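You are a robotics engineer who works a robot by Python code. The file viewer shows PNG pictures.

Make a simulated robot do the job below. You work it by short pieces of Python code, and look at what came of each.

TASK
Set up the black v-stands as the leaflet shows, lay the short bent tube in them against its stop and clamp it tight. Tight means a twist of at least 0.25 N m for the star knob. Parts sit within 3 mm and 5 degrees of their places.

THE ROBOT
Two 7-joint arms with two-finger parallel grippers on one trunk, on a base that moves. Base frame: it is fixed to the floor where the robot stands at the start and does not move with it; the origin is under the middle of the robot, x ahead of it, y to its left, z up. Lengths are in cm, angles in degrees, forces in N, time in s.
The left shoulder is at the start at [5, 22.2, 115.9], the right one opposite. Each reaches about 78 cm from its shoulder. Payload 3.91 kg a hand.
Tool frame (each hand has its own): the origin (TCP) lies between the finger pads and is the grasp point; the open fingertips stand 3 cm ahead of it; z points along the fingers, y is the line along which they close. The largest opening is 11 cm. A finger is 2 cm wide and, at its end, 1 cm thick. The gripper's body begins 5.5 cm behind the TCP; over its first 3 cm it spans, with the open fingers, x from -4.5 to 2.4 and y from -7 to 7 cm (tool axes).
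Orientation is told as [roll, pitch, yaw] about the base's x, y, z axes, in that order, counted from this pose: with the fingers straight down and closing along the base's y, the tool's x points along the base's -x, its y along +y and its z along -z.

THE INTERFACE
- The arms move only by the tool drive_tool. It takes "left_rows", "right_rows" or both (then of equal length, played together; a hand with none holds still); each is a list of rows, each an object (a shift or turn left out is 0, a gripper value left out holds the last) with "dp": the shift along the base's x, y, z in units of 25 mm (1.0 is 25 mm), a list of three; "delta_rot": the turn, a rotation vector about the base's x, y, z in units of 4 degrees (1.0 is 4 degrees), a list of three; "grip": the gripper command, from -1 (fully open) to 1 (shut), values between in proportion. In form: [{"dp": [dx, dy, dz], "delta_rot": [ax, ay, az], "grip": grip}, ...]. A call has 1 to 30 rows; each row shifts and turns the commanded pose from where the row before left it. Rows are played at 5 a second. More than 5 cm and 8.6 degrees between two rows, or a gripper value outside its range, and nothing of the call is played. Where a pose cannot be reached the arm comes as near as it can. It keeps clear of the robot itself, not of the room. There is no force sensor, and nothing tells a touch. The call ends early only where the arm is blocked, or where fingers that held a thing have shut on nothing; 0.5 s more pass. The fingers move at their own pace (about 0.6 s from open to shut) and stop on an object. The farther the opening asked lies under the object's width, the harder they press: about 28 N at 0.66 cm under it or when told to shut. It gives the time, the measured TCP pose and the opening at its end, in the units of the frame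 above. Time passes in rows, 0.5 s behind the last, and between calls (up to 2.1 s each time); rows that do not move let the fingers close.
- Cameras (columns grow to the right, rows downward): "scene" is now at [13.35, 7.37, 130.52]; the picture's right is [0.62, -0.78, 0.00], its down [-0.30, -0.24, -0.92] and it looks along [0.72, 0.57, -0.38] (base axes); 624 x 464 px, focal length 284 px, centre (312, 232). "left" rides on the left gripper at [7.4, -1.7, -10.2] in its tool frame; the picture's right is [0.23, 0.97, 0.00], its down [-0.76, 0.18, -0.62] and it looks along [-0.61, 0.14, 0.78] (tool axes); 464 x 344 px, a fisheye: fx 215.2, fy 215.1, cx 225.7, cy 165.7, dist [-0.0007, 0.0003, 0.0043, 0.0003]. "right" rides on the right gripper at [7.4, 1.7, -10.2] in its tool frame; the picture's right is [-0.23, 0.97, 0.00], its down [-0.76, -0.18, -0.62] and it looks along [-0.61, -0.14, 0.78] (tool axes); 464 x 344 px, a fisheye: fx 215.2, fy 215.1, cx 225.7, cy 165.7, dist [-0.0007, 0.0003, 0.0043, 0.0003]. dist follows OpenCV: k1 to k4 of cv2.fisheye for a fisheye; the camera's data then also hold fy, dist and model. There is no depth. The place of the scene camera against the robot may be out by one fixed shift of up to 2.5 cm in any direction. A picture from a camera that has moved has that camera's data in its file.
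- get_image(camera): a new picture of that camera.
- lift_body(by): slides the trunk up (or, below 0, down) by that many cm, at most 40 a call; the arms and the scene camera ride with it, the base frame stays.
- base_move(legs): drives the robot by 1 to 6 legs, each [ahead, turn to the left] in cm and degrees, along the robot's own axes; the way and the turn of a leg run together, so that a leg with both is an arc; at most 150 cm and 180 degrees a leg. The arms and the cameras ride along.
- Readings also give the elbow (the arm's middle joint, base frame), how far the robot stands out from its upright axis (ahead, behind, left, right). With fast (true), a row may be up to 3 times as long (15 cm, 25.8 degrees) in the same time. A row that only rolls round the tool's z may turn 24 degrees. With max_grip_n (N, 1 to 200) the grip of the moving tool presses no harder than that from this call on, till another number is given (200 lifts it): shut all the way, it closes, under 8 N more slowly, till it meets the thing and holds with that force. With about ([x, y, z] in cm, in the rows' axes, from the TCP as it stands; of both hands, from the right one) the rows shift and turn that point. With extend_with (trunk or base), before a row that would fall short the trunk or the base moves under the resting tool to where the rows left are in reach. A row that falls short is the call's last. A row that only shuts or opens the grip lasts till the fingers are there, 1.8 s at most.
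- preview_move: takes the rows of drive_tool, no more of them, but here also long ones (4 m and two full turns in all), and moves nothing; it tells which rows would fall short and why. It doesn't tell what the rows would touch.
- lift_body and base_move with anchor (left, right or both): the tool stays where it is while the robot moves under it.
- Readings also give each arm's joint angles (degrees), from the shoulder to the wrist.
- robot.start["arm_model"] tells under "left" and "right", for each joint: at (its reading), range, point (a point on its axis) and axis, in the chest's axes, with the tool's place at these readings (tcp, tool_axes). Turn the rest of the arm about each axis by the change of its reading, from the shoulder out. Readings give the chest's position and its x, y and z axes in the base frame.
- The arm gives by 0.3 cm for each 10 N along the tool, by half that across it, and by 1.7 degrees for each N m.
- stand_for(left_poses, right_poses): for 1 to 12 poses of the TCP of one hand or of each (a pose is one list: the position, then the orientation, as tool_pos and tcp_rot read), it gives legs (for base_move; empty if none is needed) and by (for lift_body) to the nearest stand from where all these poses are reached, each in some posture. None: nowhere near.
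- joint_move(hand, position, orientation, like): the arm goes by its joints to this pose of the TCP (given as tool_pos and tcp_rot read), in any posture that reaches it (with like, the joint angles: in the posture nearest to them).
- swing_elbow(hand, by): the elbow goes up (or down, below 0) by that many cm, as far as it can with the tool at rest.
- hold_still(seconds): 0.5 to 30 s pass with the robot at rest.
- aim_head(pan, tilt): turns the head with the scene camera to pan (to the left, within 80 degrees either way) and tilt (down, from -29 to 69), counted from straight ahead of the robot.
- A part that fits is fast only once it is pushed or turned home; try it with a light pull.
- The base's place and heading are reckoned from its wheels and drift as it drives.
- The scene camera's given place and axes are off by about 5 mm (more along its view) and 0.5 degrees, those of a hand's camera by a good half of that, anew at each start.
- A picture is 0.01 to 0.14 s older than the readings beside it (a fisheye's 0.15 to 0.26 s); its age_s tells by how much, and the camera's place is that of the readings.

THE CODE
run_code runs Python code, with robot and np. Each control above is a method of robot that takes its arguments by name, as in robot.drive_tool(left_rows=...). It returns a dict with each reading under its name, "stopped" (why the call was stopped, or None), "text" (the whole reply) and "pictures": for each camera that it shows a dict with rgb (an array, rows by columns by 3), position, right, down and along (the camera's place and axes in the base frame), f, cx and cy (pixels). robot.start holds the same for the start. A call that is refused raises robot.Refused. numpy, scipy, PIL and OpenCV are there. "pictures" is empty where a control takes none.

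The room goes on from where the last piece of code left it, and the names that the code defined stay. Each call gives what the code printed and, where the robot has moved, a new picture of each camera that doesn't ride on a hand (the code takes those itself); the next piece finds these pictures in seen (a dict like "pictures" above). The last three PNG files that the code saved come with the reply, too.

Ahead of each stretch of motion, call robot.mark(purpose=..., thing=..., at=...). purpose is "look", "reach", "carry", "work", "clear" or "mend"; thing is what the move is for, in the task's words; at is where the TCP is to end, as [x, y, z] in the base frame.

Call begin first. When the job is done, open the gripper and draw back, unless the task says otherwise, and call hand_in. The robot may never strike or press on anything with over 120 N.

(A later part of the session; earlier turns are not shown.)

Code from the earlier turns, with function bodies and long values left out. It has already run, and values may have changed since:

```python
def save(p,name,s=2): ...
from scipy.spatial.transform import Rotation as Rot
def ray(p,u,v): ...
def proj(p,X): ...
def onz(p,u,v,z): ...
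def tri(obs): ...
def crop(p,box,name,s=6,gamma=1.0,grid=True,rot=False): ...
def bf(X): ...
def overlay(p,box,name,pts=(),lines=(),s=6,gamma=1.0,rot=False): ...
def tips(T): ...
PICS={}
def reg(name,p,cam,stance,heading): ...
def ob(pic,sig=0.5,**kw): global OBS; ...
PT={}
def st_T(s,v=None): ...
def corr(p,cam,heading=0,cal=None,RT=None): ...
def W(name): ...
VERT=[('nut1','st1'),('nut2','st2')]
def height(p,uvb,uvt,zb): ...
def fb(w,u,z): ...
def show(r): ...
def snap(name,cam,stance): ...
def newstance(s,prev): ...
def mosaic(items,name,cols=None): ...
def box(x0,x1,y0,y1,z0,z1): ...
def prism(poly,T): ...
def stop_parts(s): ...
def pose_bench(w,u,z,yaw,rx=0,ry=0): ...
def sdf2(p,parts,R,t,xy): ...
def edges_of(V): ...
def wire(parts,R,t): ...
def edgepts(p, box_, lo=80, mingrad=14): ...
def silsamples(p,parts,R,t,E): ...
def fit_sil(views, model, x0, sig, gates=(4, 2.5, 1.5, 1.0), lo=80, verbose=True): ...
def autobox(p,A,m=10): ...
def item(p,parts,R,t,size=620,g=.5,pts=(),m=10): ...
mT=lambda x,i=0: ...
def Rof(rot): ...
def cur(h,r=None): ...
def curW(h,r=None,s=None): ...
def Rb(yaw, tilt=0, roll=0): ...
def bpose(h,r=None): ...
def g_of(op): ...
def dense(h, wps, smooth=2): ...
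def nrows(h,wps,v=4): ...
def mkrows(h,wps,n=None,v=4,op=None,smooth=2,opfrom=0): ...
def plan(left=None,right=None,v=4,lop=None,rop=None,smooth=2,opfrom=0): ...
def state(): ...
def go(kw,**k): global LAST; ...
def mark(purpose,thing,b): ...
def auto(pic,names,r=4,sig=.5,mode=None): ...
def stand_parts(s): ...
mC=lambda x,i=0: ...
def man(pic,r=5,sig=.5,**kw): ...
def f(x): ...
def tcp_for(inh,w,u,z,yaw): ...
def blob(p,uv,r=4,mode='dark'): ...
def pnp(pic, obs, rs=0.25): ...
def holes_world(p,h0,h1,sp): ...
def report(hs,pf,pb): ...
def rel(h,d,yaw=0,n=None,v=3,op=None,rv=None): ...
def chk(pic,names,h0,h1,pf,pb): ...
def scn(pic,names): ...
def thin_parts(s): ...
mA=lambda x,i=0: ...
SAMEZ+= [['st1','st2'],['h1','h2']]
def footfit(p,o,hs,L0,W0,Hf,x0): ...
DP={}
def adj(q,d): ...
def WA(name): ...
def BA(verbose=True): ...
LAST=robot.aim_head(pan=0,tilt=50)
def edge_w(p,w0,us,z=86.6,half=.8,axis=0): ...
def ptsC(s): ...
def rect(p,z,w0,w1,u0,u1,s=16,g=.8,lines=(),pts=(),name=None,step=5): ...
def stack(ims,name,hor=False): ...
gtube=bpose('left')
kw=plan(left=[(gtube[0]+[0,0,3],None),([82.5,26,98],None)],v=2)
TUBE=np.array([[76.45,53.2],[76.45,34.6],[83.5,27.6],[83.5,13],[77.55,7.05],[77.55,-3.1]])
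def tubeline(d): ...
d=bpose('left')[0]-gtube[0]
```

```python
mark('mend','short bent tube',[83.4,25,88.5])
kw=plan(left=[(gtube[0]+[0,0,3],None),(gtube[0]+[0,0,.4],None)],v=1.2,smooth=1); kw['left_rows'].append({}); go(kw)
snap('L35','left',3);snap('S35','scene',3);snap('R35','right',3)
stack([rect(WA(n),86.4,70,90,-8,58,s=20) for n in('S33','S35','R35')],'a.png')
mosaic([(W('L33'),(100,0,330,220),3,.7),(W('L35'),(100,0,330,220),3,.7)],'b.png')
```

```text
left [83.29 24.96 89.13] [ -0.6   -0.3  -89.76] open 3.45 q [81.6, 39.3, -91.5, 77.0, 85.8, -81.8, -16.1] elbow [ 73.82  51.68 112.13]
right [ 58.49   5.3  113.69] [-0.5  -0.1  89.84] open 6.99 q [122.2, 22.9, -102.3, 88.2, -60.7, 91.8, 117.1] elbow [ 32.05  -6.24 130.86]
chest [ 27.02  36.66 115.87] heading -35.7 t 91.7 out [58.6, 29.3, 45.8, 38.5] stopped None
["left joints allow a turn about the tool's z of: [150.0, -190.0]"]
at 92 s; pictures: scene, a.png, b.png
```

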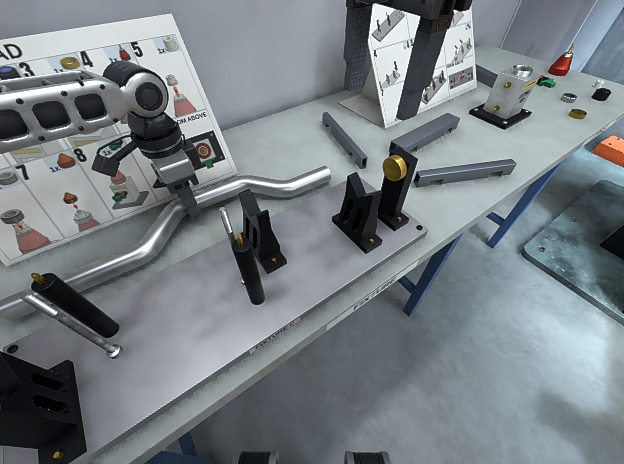

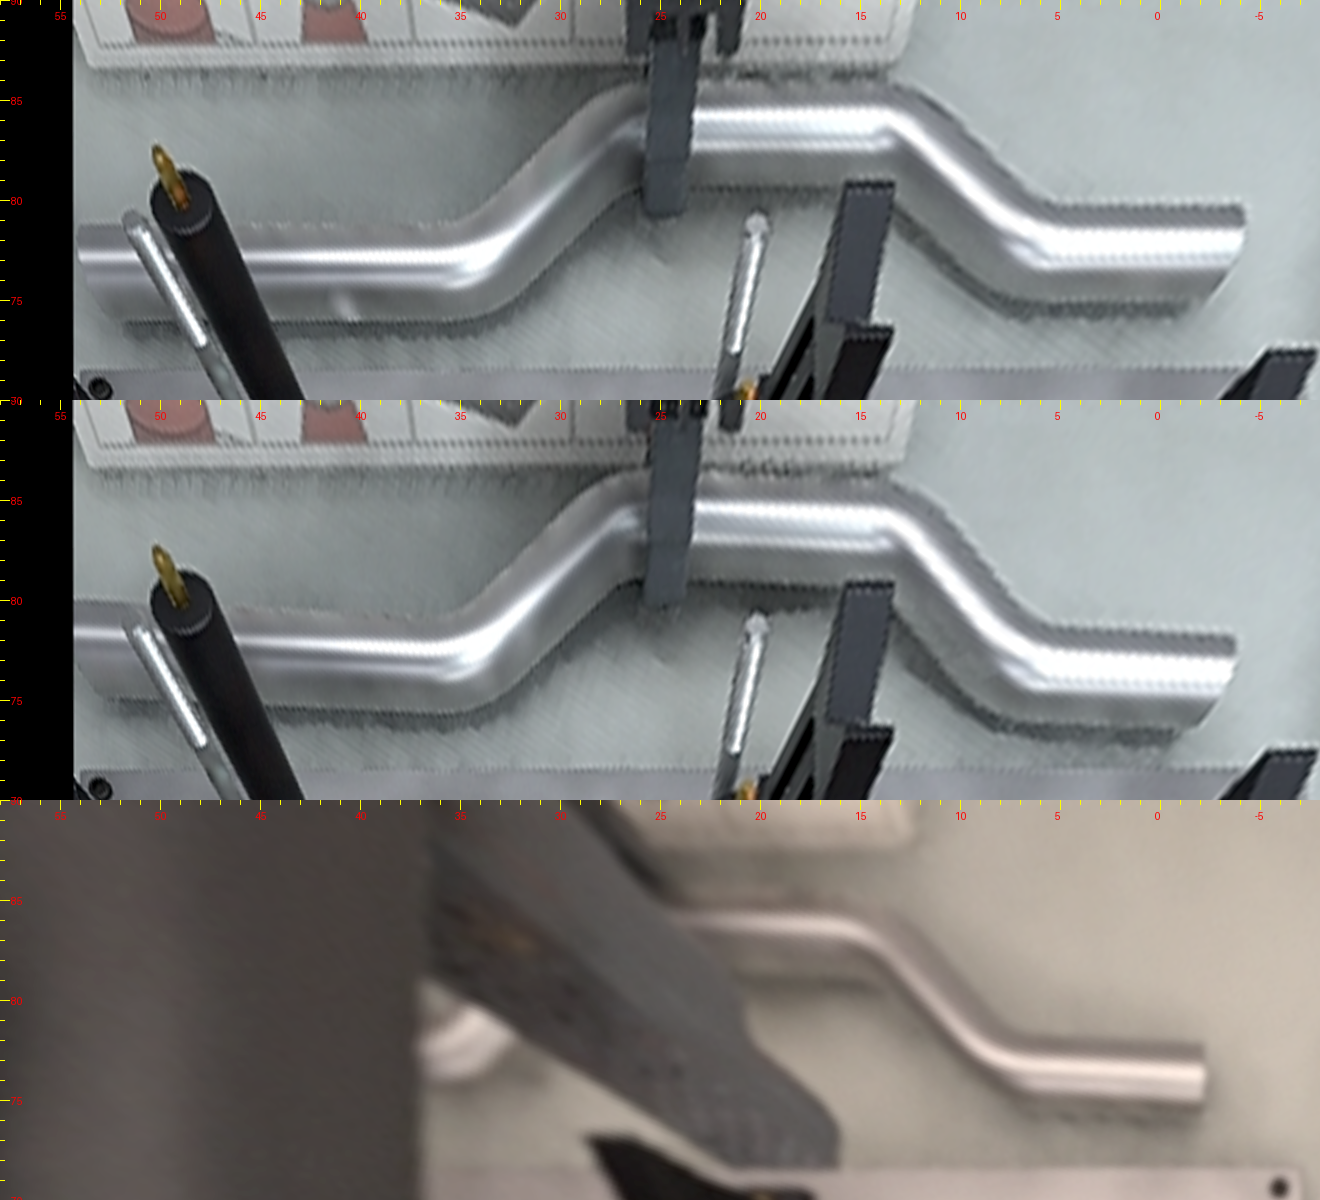

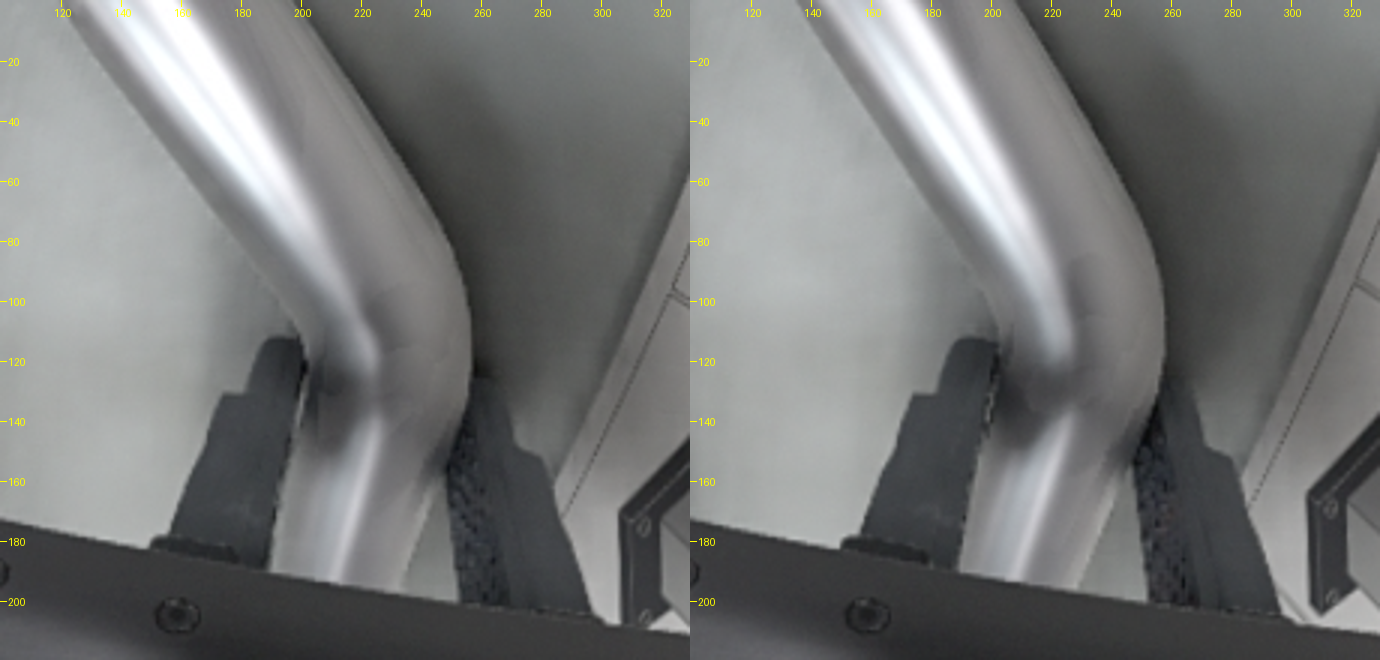

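```python
go({'left_rows':rel('left',[0,0,-.35])+[{'grip':g_of(5.2)}]+rel('left',[0,0,5],n=2)})
mark('reach','short bent tube',[77,37.3,88.2])
kw=plan(left=[([80,30,95.5],None),([77,37.3,95.5],Rb(-92.4))],right=[([60,-1,111],Rb(145)),([63,-8,108],Rb(198))],rop=5.4)
pv=robot.preview_move(**kw)['text']; print(pv); assert pv.startswith('every')
go(kw)
LAST=robot.base_move(legs=[[0,25]],anchor='left'); newstance(4,3); CS=4; state()
snap('L36','left',4);snap('S36','scene',4);snap('R36','right',4)
save(PICS['S36']['p'],'a.png');save(PICS['L36']['p'],'b.png');save(PICS['R36']['p'],'c.png')
```

```text
left [83.15 25.18 93.45] [ -0.2   -0.1  -89.86] open 5.25 q [86.6, 40.7, -91.1, 79.8, 88.2, -86.3, -15.0] elbow [ 74.02  52.57 114.63]
right [ 58.49   5.3  113.69] [-0.5  -0.1  89.84] open 6.99 q [122.3, 22.8, -102.2, 88.1, -60.6, 91.9, 117.1] elbow [ 32.05  -6.24 130.86]
chest [ 27.01  36.65 115.82] heading -35.7 t 93.5 out [58.3, 29.3, 46.4, 38.5] stopped None
["left joints allow a turn about the tool's z of: [150.0, -180.0]"]
every row is in reach
left [77.2  37.08 95.29] [  0.    -0.2  -92.46] open 5.25 q [88.0, 66.5, -90.8, 111.6, 88.3, -87.7, -11.6] elbow [ 70.57  65.33 115.31]
right [ 62.92  -7.97 108.16] [   0.2     0.   -161.66] open 5.4 q [106.2, 23.6, -96.8, 64.0, -76.7, 96.1, -13.7] elbow [ 34.24  -8.08 123.41]
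chest [ 27.09  36.71 116.03] heading -35.7 t 96.9 out [63.4, 29.3, 55.0, 38.9] stopped None
["left joints allow a turn about the tool's z of: [160.0, -180.0]", "right joints allow a turn about the tool's z of: [190.0, -160.0]"]
left [77.2  36.93 95.34] [  0.     0.   -92.76] open 5.25 q [88.2, 26.0, -90.3, 84.8, 88.5, -88.8, -22.9] elbow [ 65.42  63.32 114.89]
right [ 78.16  11.25 108.16] [   0.3    -0.1  -137.36] open 5.4 q [106.2, 23.3, -96.6, 63.9, -76.9, 96.4, -13.4] elbow [ 52.18  -0.85 123.42]
chest [ 26.97  36.76 115.71] heading -11.2 t 101.2 out [63.4, 29.3, 39.6, 38.8] stopped None
at 101 s; pictures: scene, a.png, b.png, c.png
```

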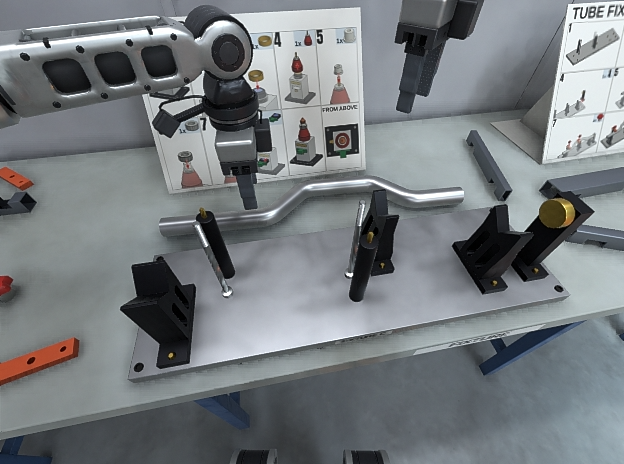

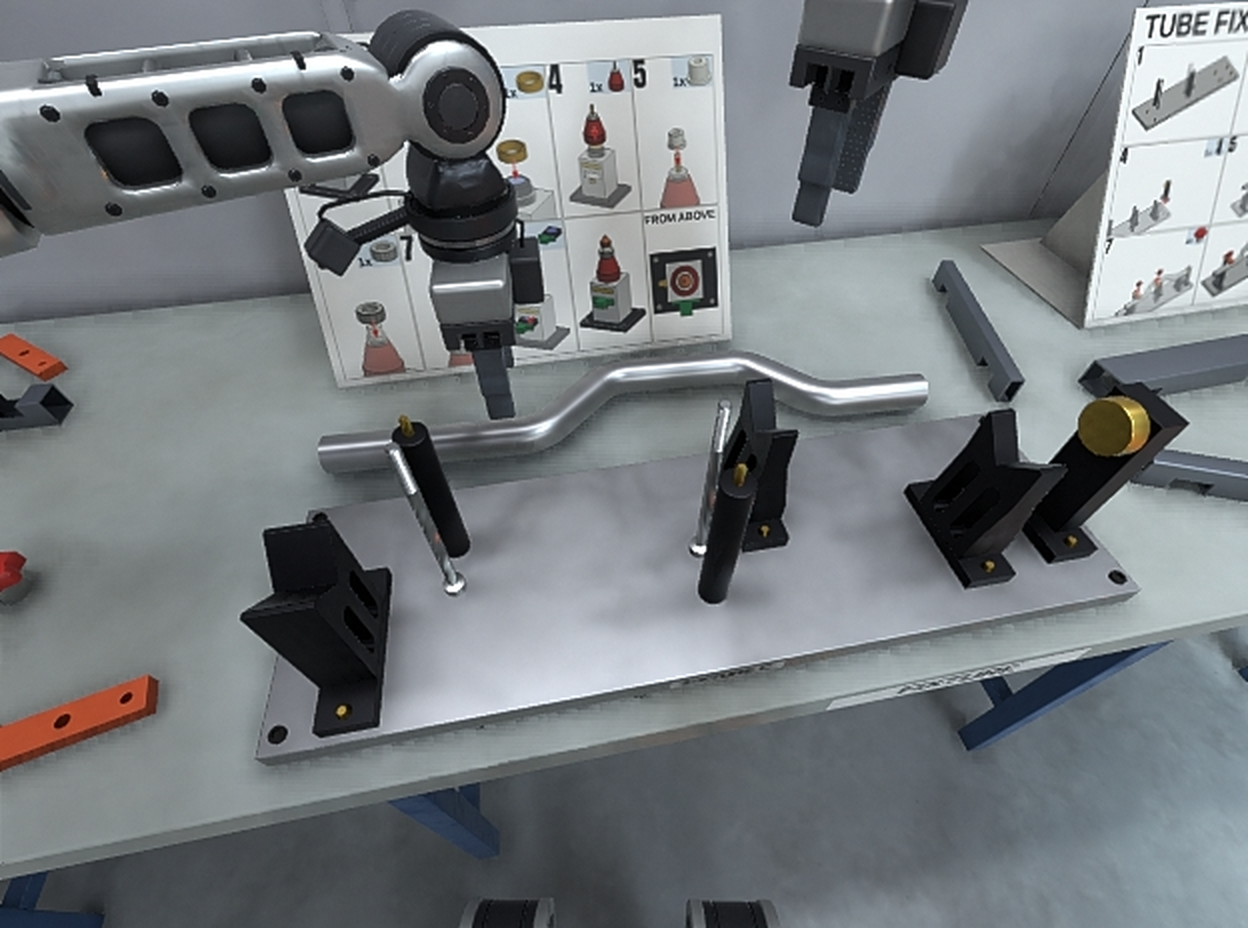

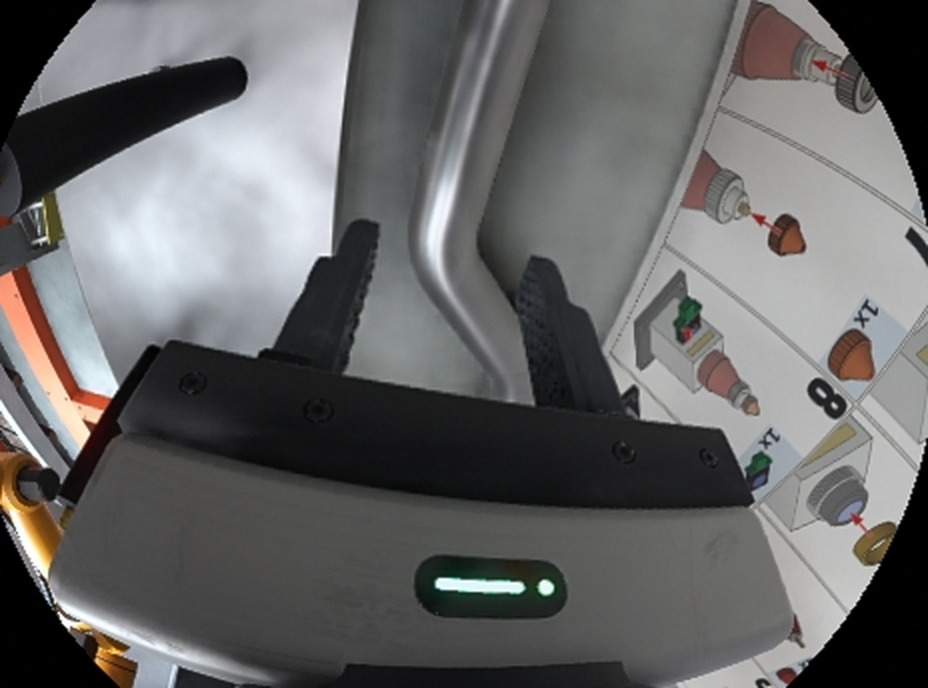

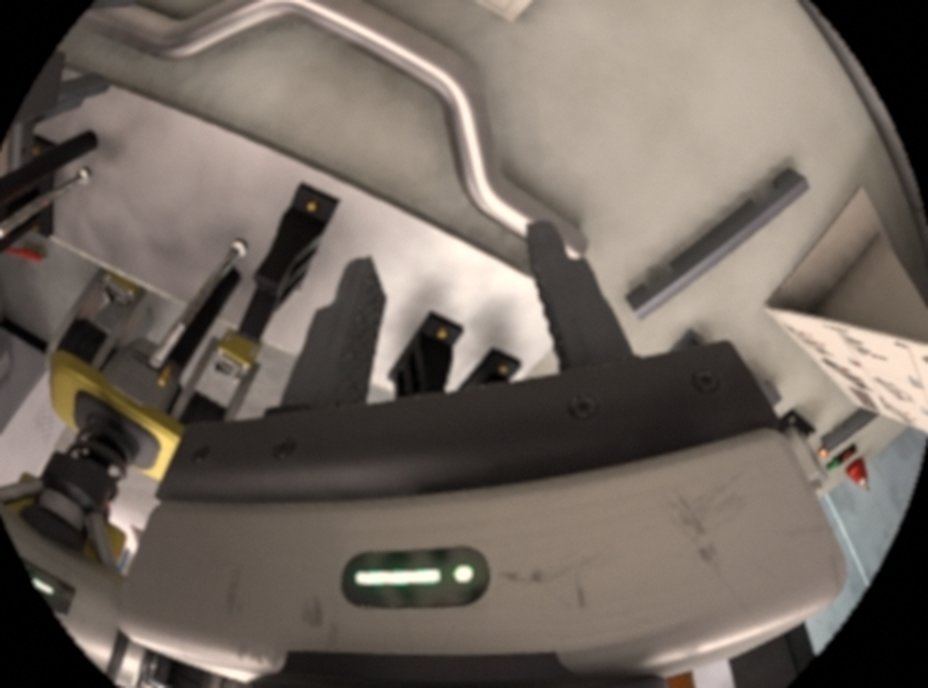

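```python
def yblob(p,uv,r=4):
    a=p['rgb'].astype(float); u,v=uv
    for it in range(4):
        ys,xs=np.mgrid[int(v)-r-1:int(v)+r+2,int(u)-r-1:int(u)+r+2]; c=a[ys,xs]; w=np.clip(c[...,0]-np.median(c[...,0]),0,None)*(np.hypot(xs-u,ys-v)<=r); w=np.clip(w-.3*w.max(),0,None)
        u,v=(w*xs).sum()/w.sum(),(w*ys).sum()/w.sum()
    return np.round([u,v],2)
man('S36',r=6,bFL=(138.5,367),bFR=(558,288))
p=PICS['S36']['p']; ob('S36',t1f=yblob(p,(170.5,355)),t2f=yblob(p,(382,265)),t3f=yblob(p,(494,282.5)),t4f=yblob(p,(535.5,270)),nut1=(227,292),st2=(362,202.3),sig=.7)
p=PICS['R36']['p']; ob('R36',t2b=yblob(p,(155.5,103)),t3b=yblob(p,(220.5,166.5)),t4b=yblob(p,(251,184.5)),nut2=(119.5,122.3),sig=.6)
TT=['t1f','t1b','t2f','t2b','t3f','t3b','t4f','t4b']; SAMEZ.append(TT); VERT+=[(t,'p'+t[1:]) for t in TT]
for t in TT: PT[t]=PT['p'+t[1:]]+[0,0,.65]
BA(); print({k:DP[k] for k in('S36','R36')})
TM=np.array([[58.6,54.3],[58.6,35.0],[65.72,27.9],[65.72,14.1],[59.72,8.1],[59.72,-2.03]])  # centre line as seated
def tube_at(w,u,yaw):
    R=Rot.from_euler('z',yaw,degrees=True).as_matrix()[:2,:2]; return (TM-[61.5,26])@R.T+[w,u]
L=tube_at(79.2,25.4,-2.4)
stack([rect(WA(n),86.4,70,90,-8,58,s=20,lines=[L]) for n in('S36','L36','R36')],'a.png')
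```

```text
bFL [138.32 366.97]; bFR [558.29 288.23]; 
cost 47.6 {'scene': array([ 0.14,  0.17, -0.76,  0.47, -0.33, -0.21,  0.62, -0.43, -1.34]), 'left': array([ 0.05,  0.07, -0.01, -0.2 , -0.06, -0.17]), 'right': array([ 0.05,  0.05, -0.15, -0.07,  0.24, -0.19])} {0: array([0., 0., 0.]), 1: array([-0.08,  0.15, -0.31]), 2: array([ 1.01, -0.15, -0.25]), 3: array([ 0.99,  0.07, -0.27]), 4: array([ 0.79, -0.24,  0.3 ])}
{'S36': array([-0.07, -0.04,  0.03, -0.02,  0.02, -0.05]), 'R36': array([ 0.07,  0.04, -0.07,  0.04, -0.03,  0.02])}
at 101 s; pictures: a.png
```

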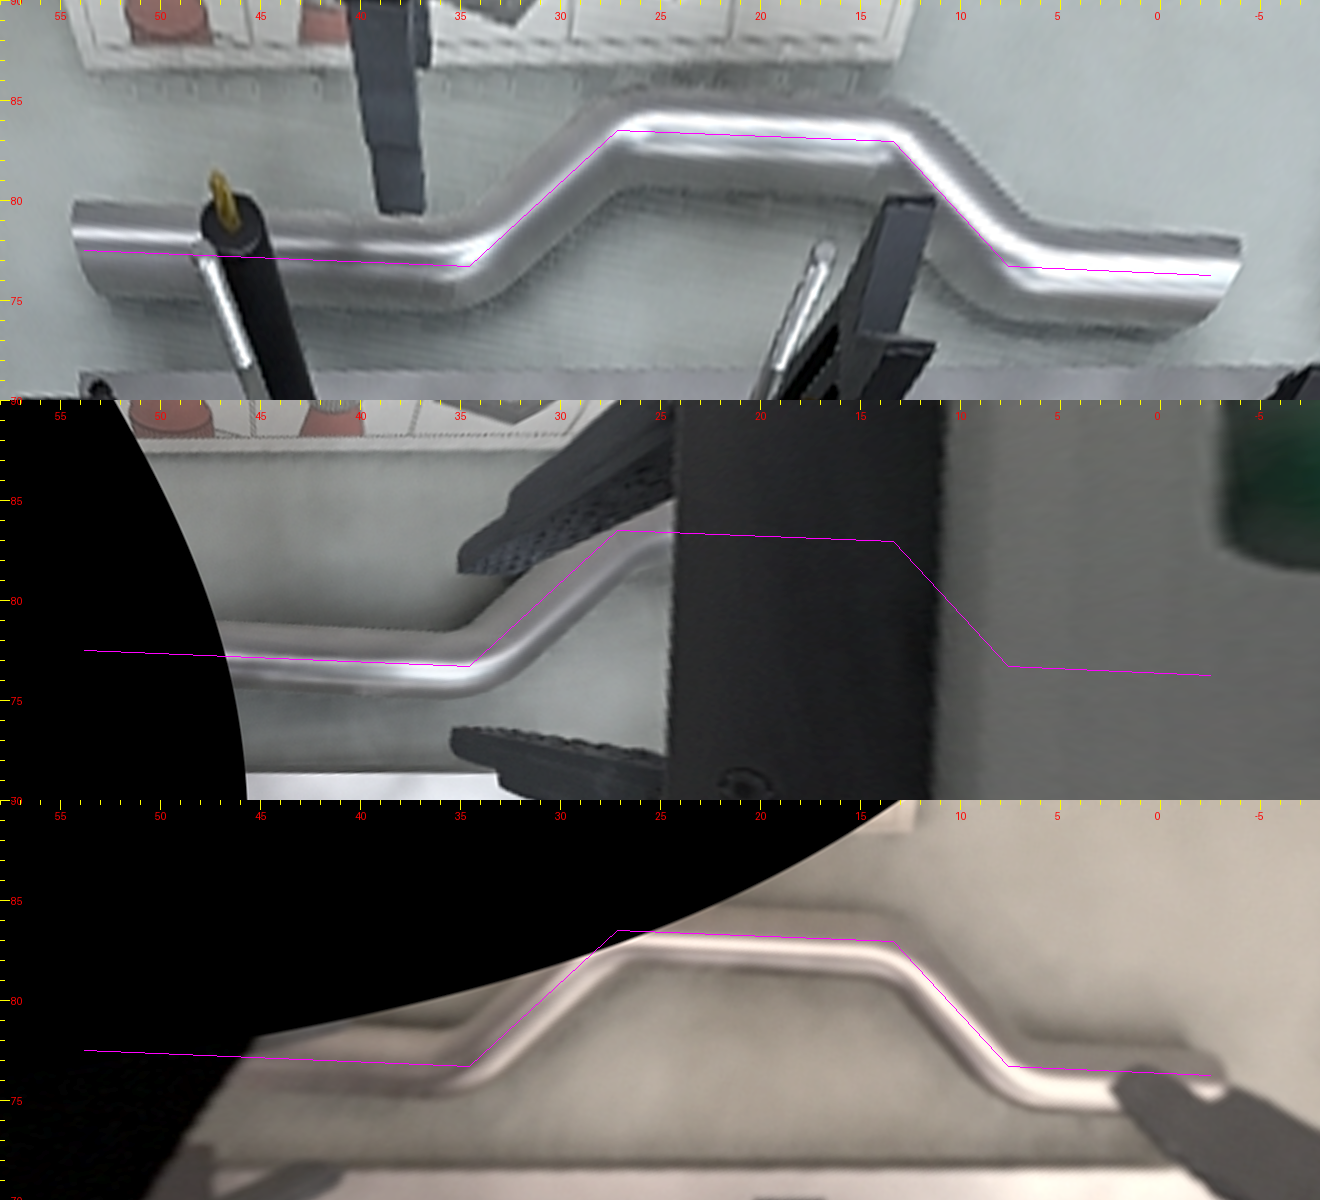

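```python
T0=(79.2,25.3,-2.5)
def tp(pt,T):
    R=Rot.from_euler('z',T[2],degrees=True).as_matrix()[:2,:2]; return R@(np.array(pt)-[61.5,26])+T[:2]
GL,GR=(58.6,38.4),(62.9,11.3)
gl,gr=tp(GL,T0),tp(GR,T0); print(gl,gr)
kw=plan(left=[([*gl,93],Rb(-92.5)),([*gl,88.5],None)],right=[([*gr,96],Rb(222.5)),([*gr,88.5],None)],v=2.6,smooth=1.5)
for h in kw: kw[h].append({})
pv=robot.preview_move(**kw)['text']; print(pv); assert pv.startswith('every')
go(kw)
snap('L37','left',4);snap('S37','scene',4);snap('R37','right',4)
L=tube_at(*T0)
stack([rect(W('L37'),86.4,71,83,31,45,s=45,g=.6,step=1,lines=[L],pts=[bpose('left')[0]]),rect(W('R37'),86.4,74,86,4,18,s=45,g=.6,step=1,lines=[L],pts=[bpose('right')[0]])],'a.png',hor=True)
mosaic([(W('L37'),(120,20,330,220),3,.7),(W('R37'),(120,20,330,220),3,.7)],'b.png')
```

```text
[76.84 37.81] [79.96 10.55]
every row is in reach
left [76.78 37.64 88.48] [  0.    0.  -92.3] open 5.25 q [81.2, 26.3, -92.8, 83.8, 82.9, -82.6, -23.5] elbow [ 64.42  63.74 111.7 ]
right [80.02 10.54 88.4 ] [   0.3    0.  -137.4] open 5.4 q [86.6, 20.8, -101.8, 58.1, -86.0, 77.3, -16.2] elbow [ 53.93  -0.3  113.71]
chest [ 26.72  36.48 115.71] heading -10.6 t 103.9 out [65.4, 29.3, 39.9, 37.8] stopped None
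["left joints allow a turn about the tool's z of: [140.0, -200.0]", "right joints allow a turn about the tool's z of: [190.0, -150.0]"]
at 104 s; pictures: scene, a.png, b.png
```

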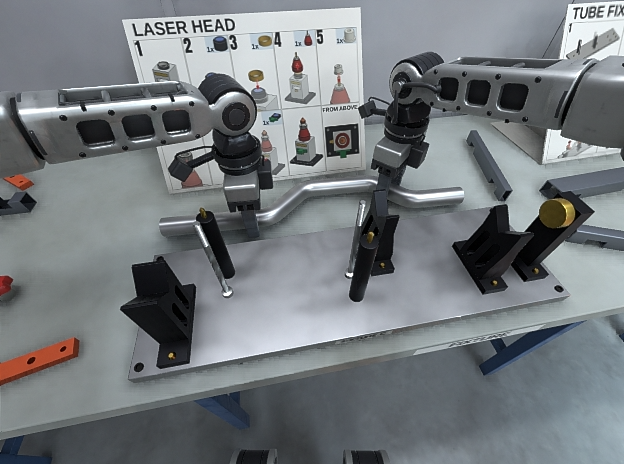

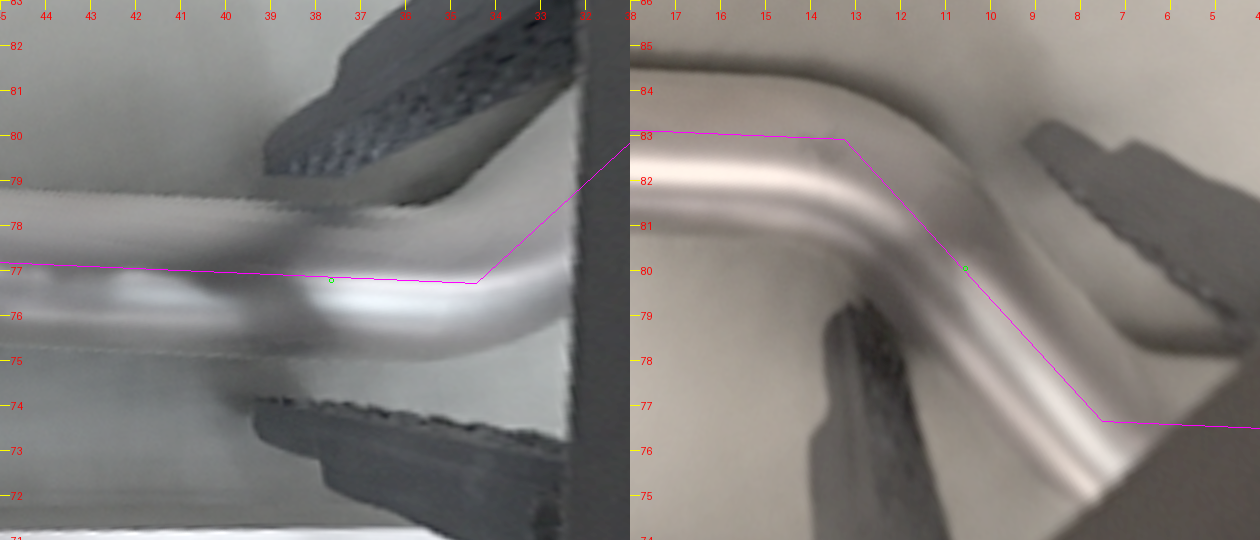

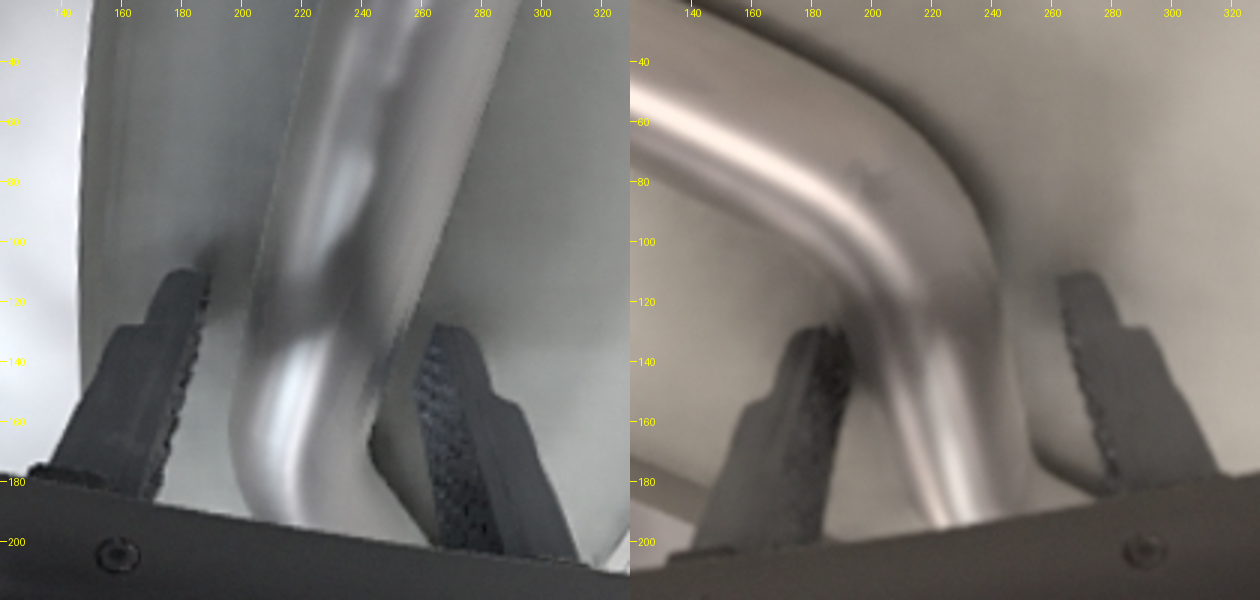

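```python
go({'left_rows':rel('left',[.1,0,-.3])+[{'grip':1}],'right_rows':rel('right',[-.3,.2,-.2])+[{'grip':1}]})
snap('L38','left',4);snap('S38','scene',4);snap('R38','right',4)
assert 3.1<LAST['left_opening']<3.7 and 3.1<LAST['right_opening']<3.7
G0={h:bpose(h) for h in('left','right')}
def both(path,yaw=0):
    # path: list of displacement steps (bench axes); the yaw is spread over all of them, about the tube's centre
    P={h:bpose(h)[0] for h in('left','right')}; c=(P['left']+P['right'])/2; kw={'left_rows':[],'right_rows':[]}; dy=yaw/len(path)
    Rz=Rot.from_euler('z',dy,degrees=True).as_matrix(); off={h:P[h]-c for h in P}
    for d in path:
        for h in P:
            o=Rz@off[h]; kw[h+'_rows']+=rel(h,np.array(d)+o-off[h],dy,n=1); off[h]=o
    return kw
mark('carry','short bent tube',[58.6,38.4,99.2])
kw=both([[0,0,.8],[0,0,1.5]]); k2=both([[0,.2,2.5],[0,.2,3],[0,.3,3],[-.3,.3,3],[-.6,.3,2.7],[-.8,.2,2],[-.5,0,.8]],2.5)
for h in kw: kw[h]+=k2[h]+[{}]
go(kw)
snap('L39','left',4);snap('S39','scene',4);snap('R39','right',4)
def tube_now():
    l,r=bpose('left')[0],bpose('right')[0]; l0,r0=G0['left'][0],G0['right'][0]
    a=np.degrees(np.arctan2(*(l-r)[1::-1])-np.arctan2(*(l0-r0)[1::-1])); R=Rot.from_euler('z',a,degrees=True).as_matrix()[:2,:2]
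    c=R@(np.array(T0[:2])-(l0+r0)[:2]/2)+(l+r)[:2]/2; return (c[0],c[1],T0[2]+a),86.4+((l+r)[2]-(l0+r0)[2])/2
T1,z1=tube_now(); print(T1,z1)
stack([rect(W('S38'),86.4,70,90,-8,58,s=20,lines=[tube_at(*T0)]),rect(W('S39'),z1,68,88,-8,58,s=20,lines=[tube_at(*T1)])],'a.png')
mosaic([(W(n),(120,20,330,220),2,.7) for n in('L38','L39','R38','R39')],'b.png')
```

```text
left [76.83 37.75 88.3 ] [ -0.1  -0.1 -92.7] open 3.38 q [80.9, 26.2, -92.9, 83.3, 82.8, -82.3, -24.3] elbow [ 64.45  63.51 111.37]
right [79.77 10.66 88.46] [   0.2    0.1 -137.5] open 3.37 q [86.5, 21.3, -101.9, 59.3, -86.2, 76.9, -15.3] elbow [ 53.8   -0.28 113.56]
chest [ 26.7   36.49 115.71] heading -10.6 t 104.8 out [65.1, 29.3, 39.8, 38.1] stopped None
["left joints allow a turn about the tool's z of: [140.0, -200.0]", "right joints allow a turn about the tool's z of: [190.0, -150.0]"]
left [ 74.19  39.15 107.36] [  0.    0.1 -90.2] open 3.38 q [98.6, 30.1, -82.3, 91.4, 98.0, -101.8, -17.0] elbow [ 64.    65.71 120.18]
right [ 78.16  12.31 107.41] [   0.1    0.2 -135. ] open 3.37 q [105.1, 22.9, -96.1, 64.8, -77.5, 95.6, -13.8] elbow [ 52.18  -0.81 123.06]
chest [ 26.83  36.4  115.81] heading -10.6 t 107.0 out [63.1, 29.3, 41.9, 38.6] stopped None
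["left joints allow a turn about the tool's z of: [150.0, -190.0]", "right joints allow a turn about the tool's z of: [190.0, -150.0]"]
(np.float64(77.03119522637286), np.float64(26.85526335619853), np.float64(-0.298839186996704)) 105.405
at 107 s; pictures: scene, a.png, b.png
```

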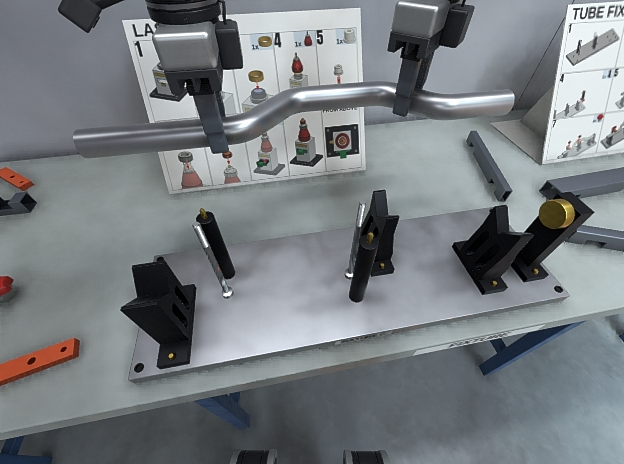

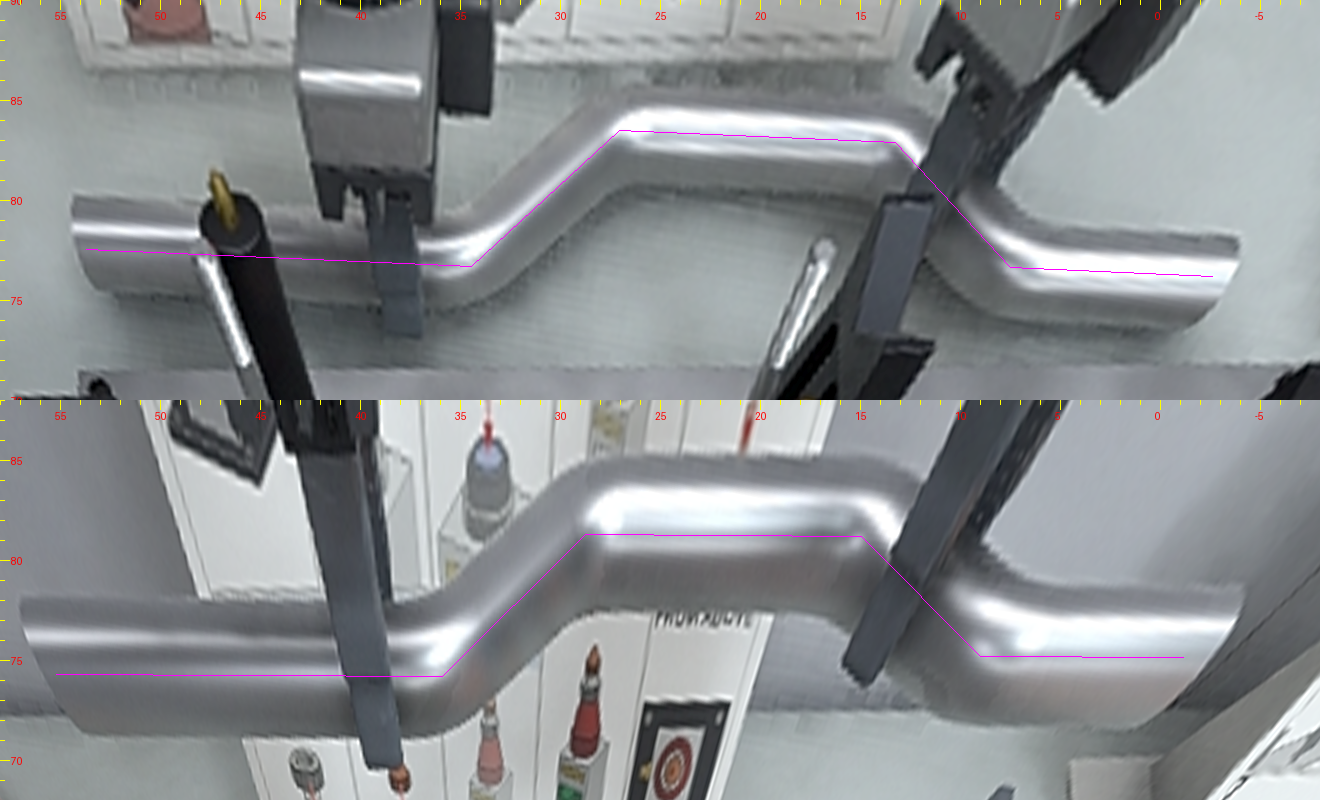

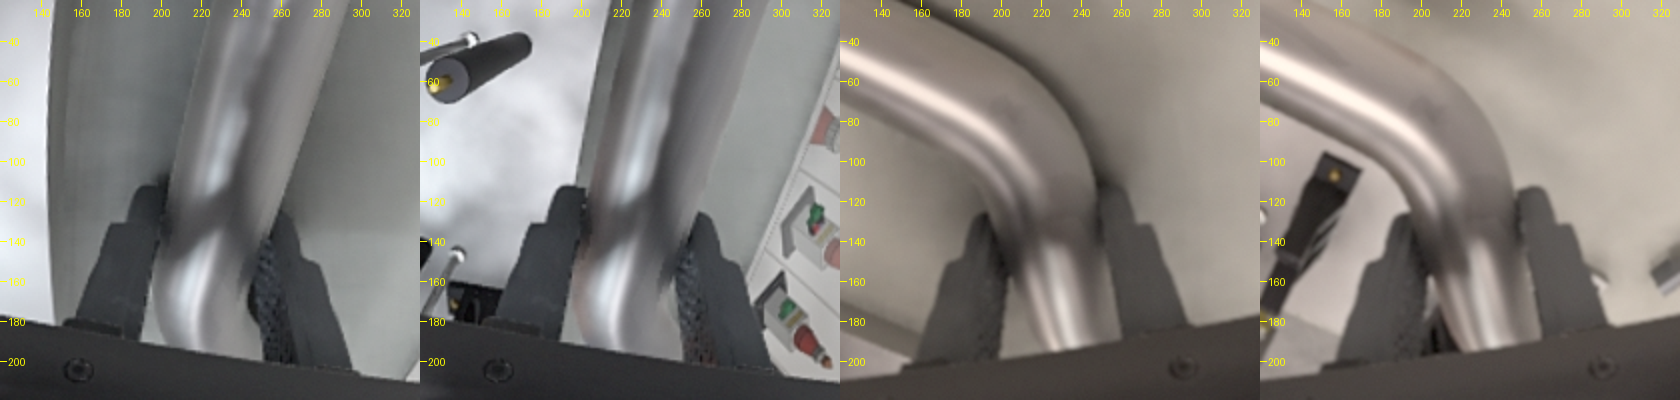

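```python
dw=61.5-T1[0]; du=26.8-T1[1]
fr=np.array([.08,.2,.24,.24,.16,.08])
kw=both([[dw*a,du*a,0] for a in fr]+[[0,0,-1],[0,0,-1.5],[0,0,-1]],-T1[2])
for h in kw: kw[h].append({})
pv=robot.preview_move(**kw)['text']; print(pv); assert pv.startswith('every')
go(kw)
snap('L40','left',4);snap('S40','scene',4);snap('R40','right',4)
T1,z1=tube_now(); print(T1,z1)
studs=[bf(PT[n]) for n in('st1','st2')]
stack([rect(W(n),z1,53,71,-8,58,s=20,lines=[TM],pts=studs) for n in('S40','L40','R40')],'a.png')
```

```text
every row is in reach
left [ 58.59  39.13 103.79] [ -0.2  -0.5 -90.2] open 3.38 q [97.6, 34.2, -82.2, 126.3, 102.4, -95.5, 13.6] elbow [ 64.02  67.61 119.51]
right [ 62.67  12.17 104.26] [   0.2    0.  -135.2] open 3.37 q [107.5, 46.7, -96.5, 112.7, -76.8, 91.3, 10.0] elbow [ 44.38 -10.24 122.12]
chest [ 26.77  36.41 115.82] heading -10.6 t 109.1 out [47.9, 29.3, 43.4, 48.7] stopped None
["left joints allow a turn about the tool's z of: [180.0, -160.0]", "right joints allow a turn about the tool's z of: [180.0, -180.0]"]
(np.float64(61.4829275931861), np.float64(26.783537554980363), np.float64(-0.08658177337888251)) 102.04500000000002
at 109 s; pictures: scene, a.png
```

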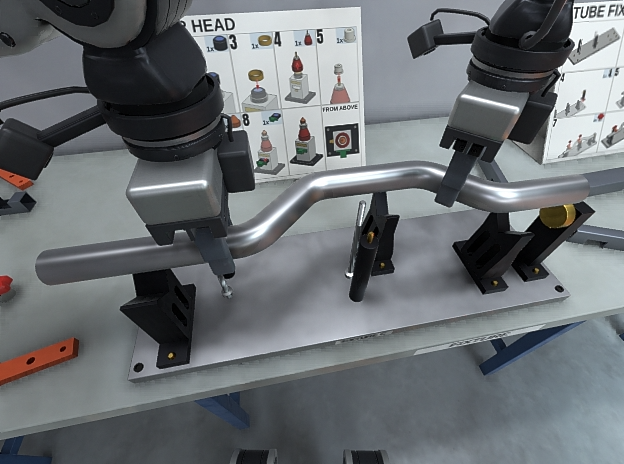

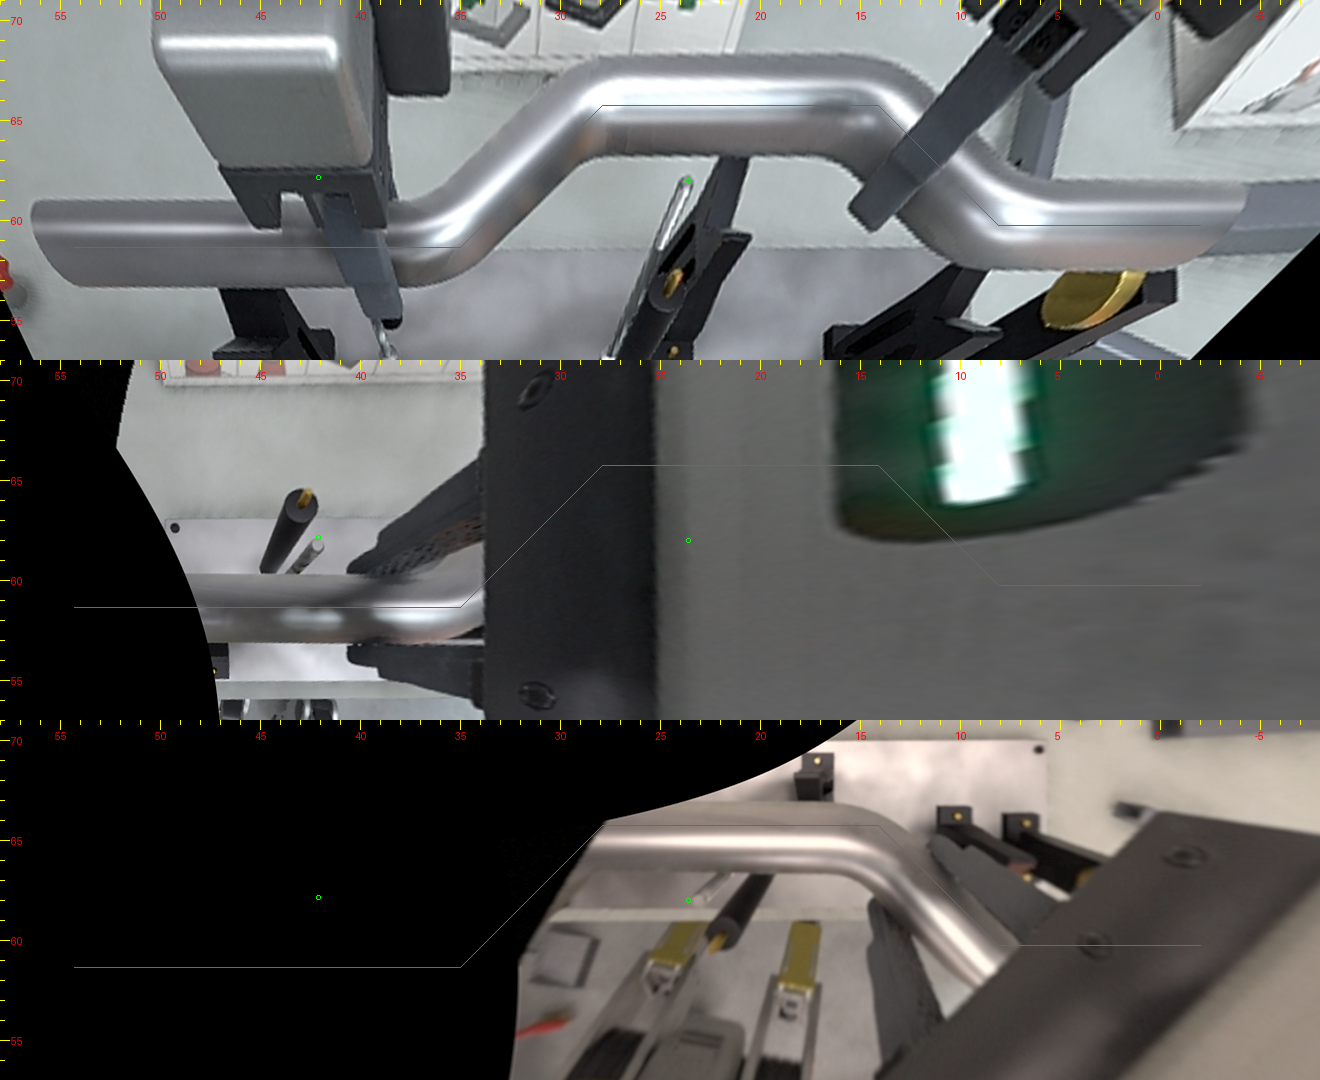

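```python
def ring_u(w,u,z,r): return [fb(w+r*np.cos(a),u,z+r*np.sin(a)) for a in np.linspace(0,2*np.pi,25)]
qs=scn('S40',['bFL','bFR'])
overlay(qs,(520,155,610,240),'a.png',lines=[ring_u(59.4,-1.25,102.4,1.69),ring_u(59.72,-2.03,97.3,1.9)],s=11)
overlay(qs,(20,230,100,300),'b.png',lines=[ring_u(58.6,55.1,101.8,1.69)],s=8)
```

```text
pnp S40 [-0.06 -0.04  0.04  0.    0.01 -0.06] res [-0.   -0.01  0.    0.01]
at 109 s; pictures: a.png, b.png
```

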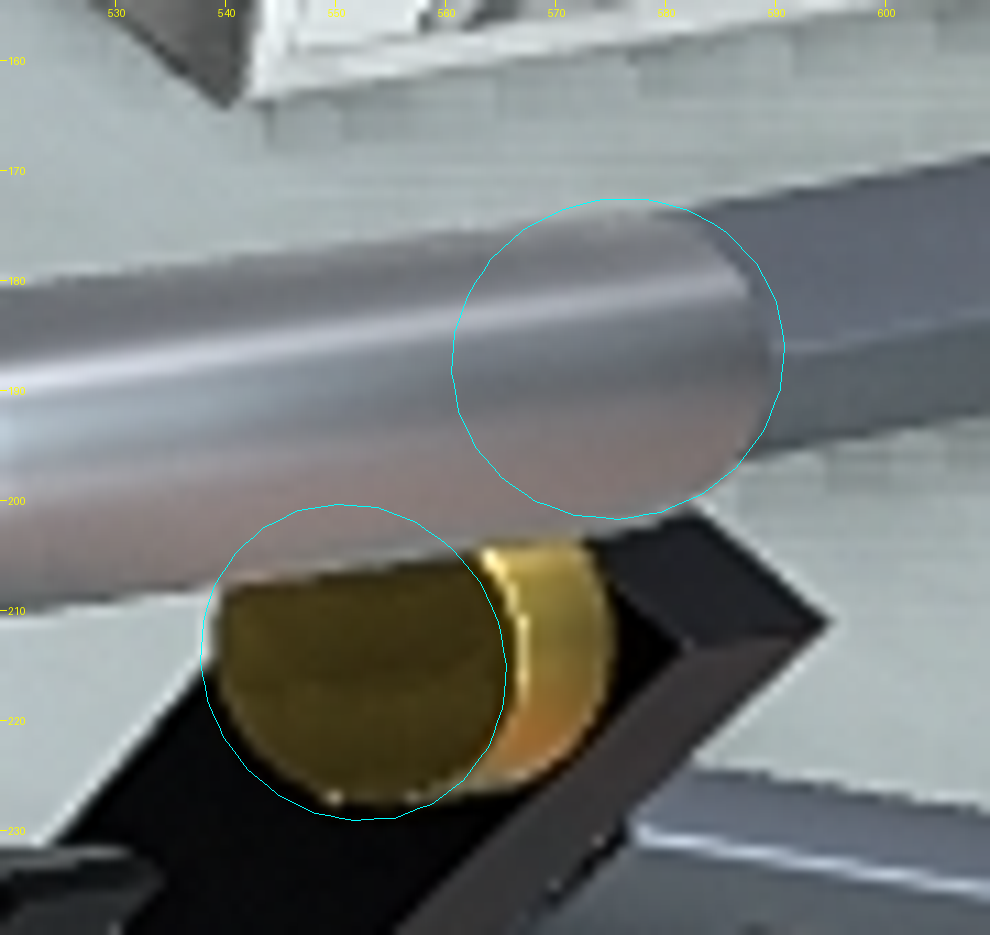

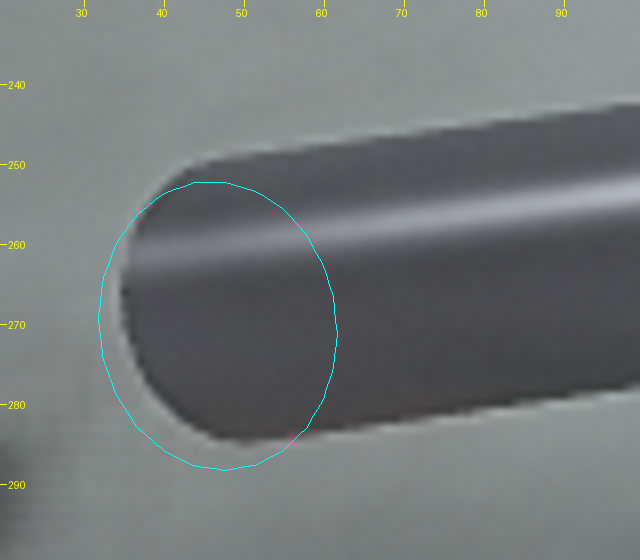

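```python
kw=both([[.12,0,-1.2]],.55)
kw['left_rows']+=rel('left',[0,0,-3.05],n=3)+[{}]; kw['right_rows']+=rel('right',[0,0,-3.35],n=3)+[{}]
go(kw)
snap('L41','left',4);snap('S41','scene',4);snap('R41','right',4)
T1,z1=tube_now(); print(T1,z1)
qs=scn('S41',['bFL','bFR'])
stack([rect(p,z1,53,71,-8,58,s=20,lines=[TM]) for p in(qs,W('L41'),W('R41'))],'a.png')
mosaic([(qs,(500,180,600,260),8,.8,dict(lines=[ring_u(59.72,-1.25,z1,1.69)])),(W('R41'),(150,100,320,210),5,.6)],'b.png')
```

```text
left [58.65 39.02 99.6 ] [ -0.3   0.  -89.8] open 3.38 q [94.1, 34.2, -87.8, 127.5, 95.7, -91.6, 14.3] elbow [ 63.7   67.32 117.47]
right [62.92 12.2  99.68] [  -0.5    0.5 -134.5] open 3.37 q [102.3, 47.3, -99.0, 113.6, -82.0, 86.2, 9.4] elbow [ 44.63 -10.54 120.18]
chest [ 26.74  36.41 115.77] heading -10.6 t 110.3 out [48.0, 29.3, 43.0, 49.0] stopped None
["left joints allow a turn about the tool's z of: [180.0, -160.0]", "right joints allow a turn about the tool's z of: [160.0, -180.0]"]
(np.float64(61.629208224635086), np.float64(26.747152437113687), np.float64(0.34812469067090923)) 97.66000000000001
pnp S41 [-0.06 -0.04  0.04  0.    0.01 -0.07] res [-0.   -0.01  0.    0.01]
at 110 s; pictures: scene, a.png, b.png
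```

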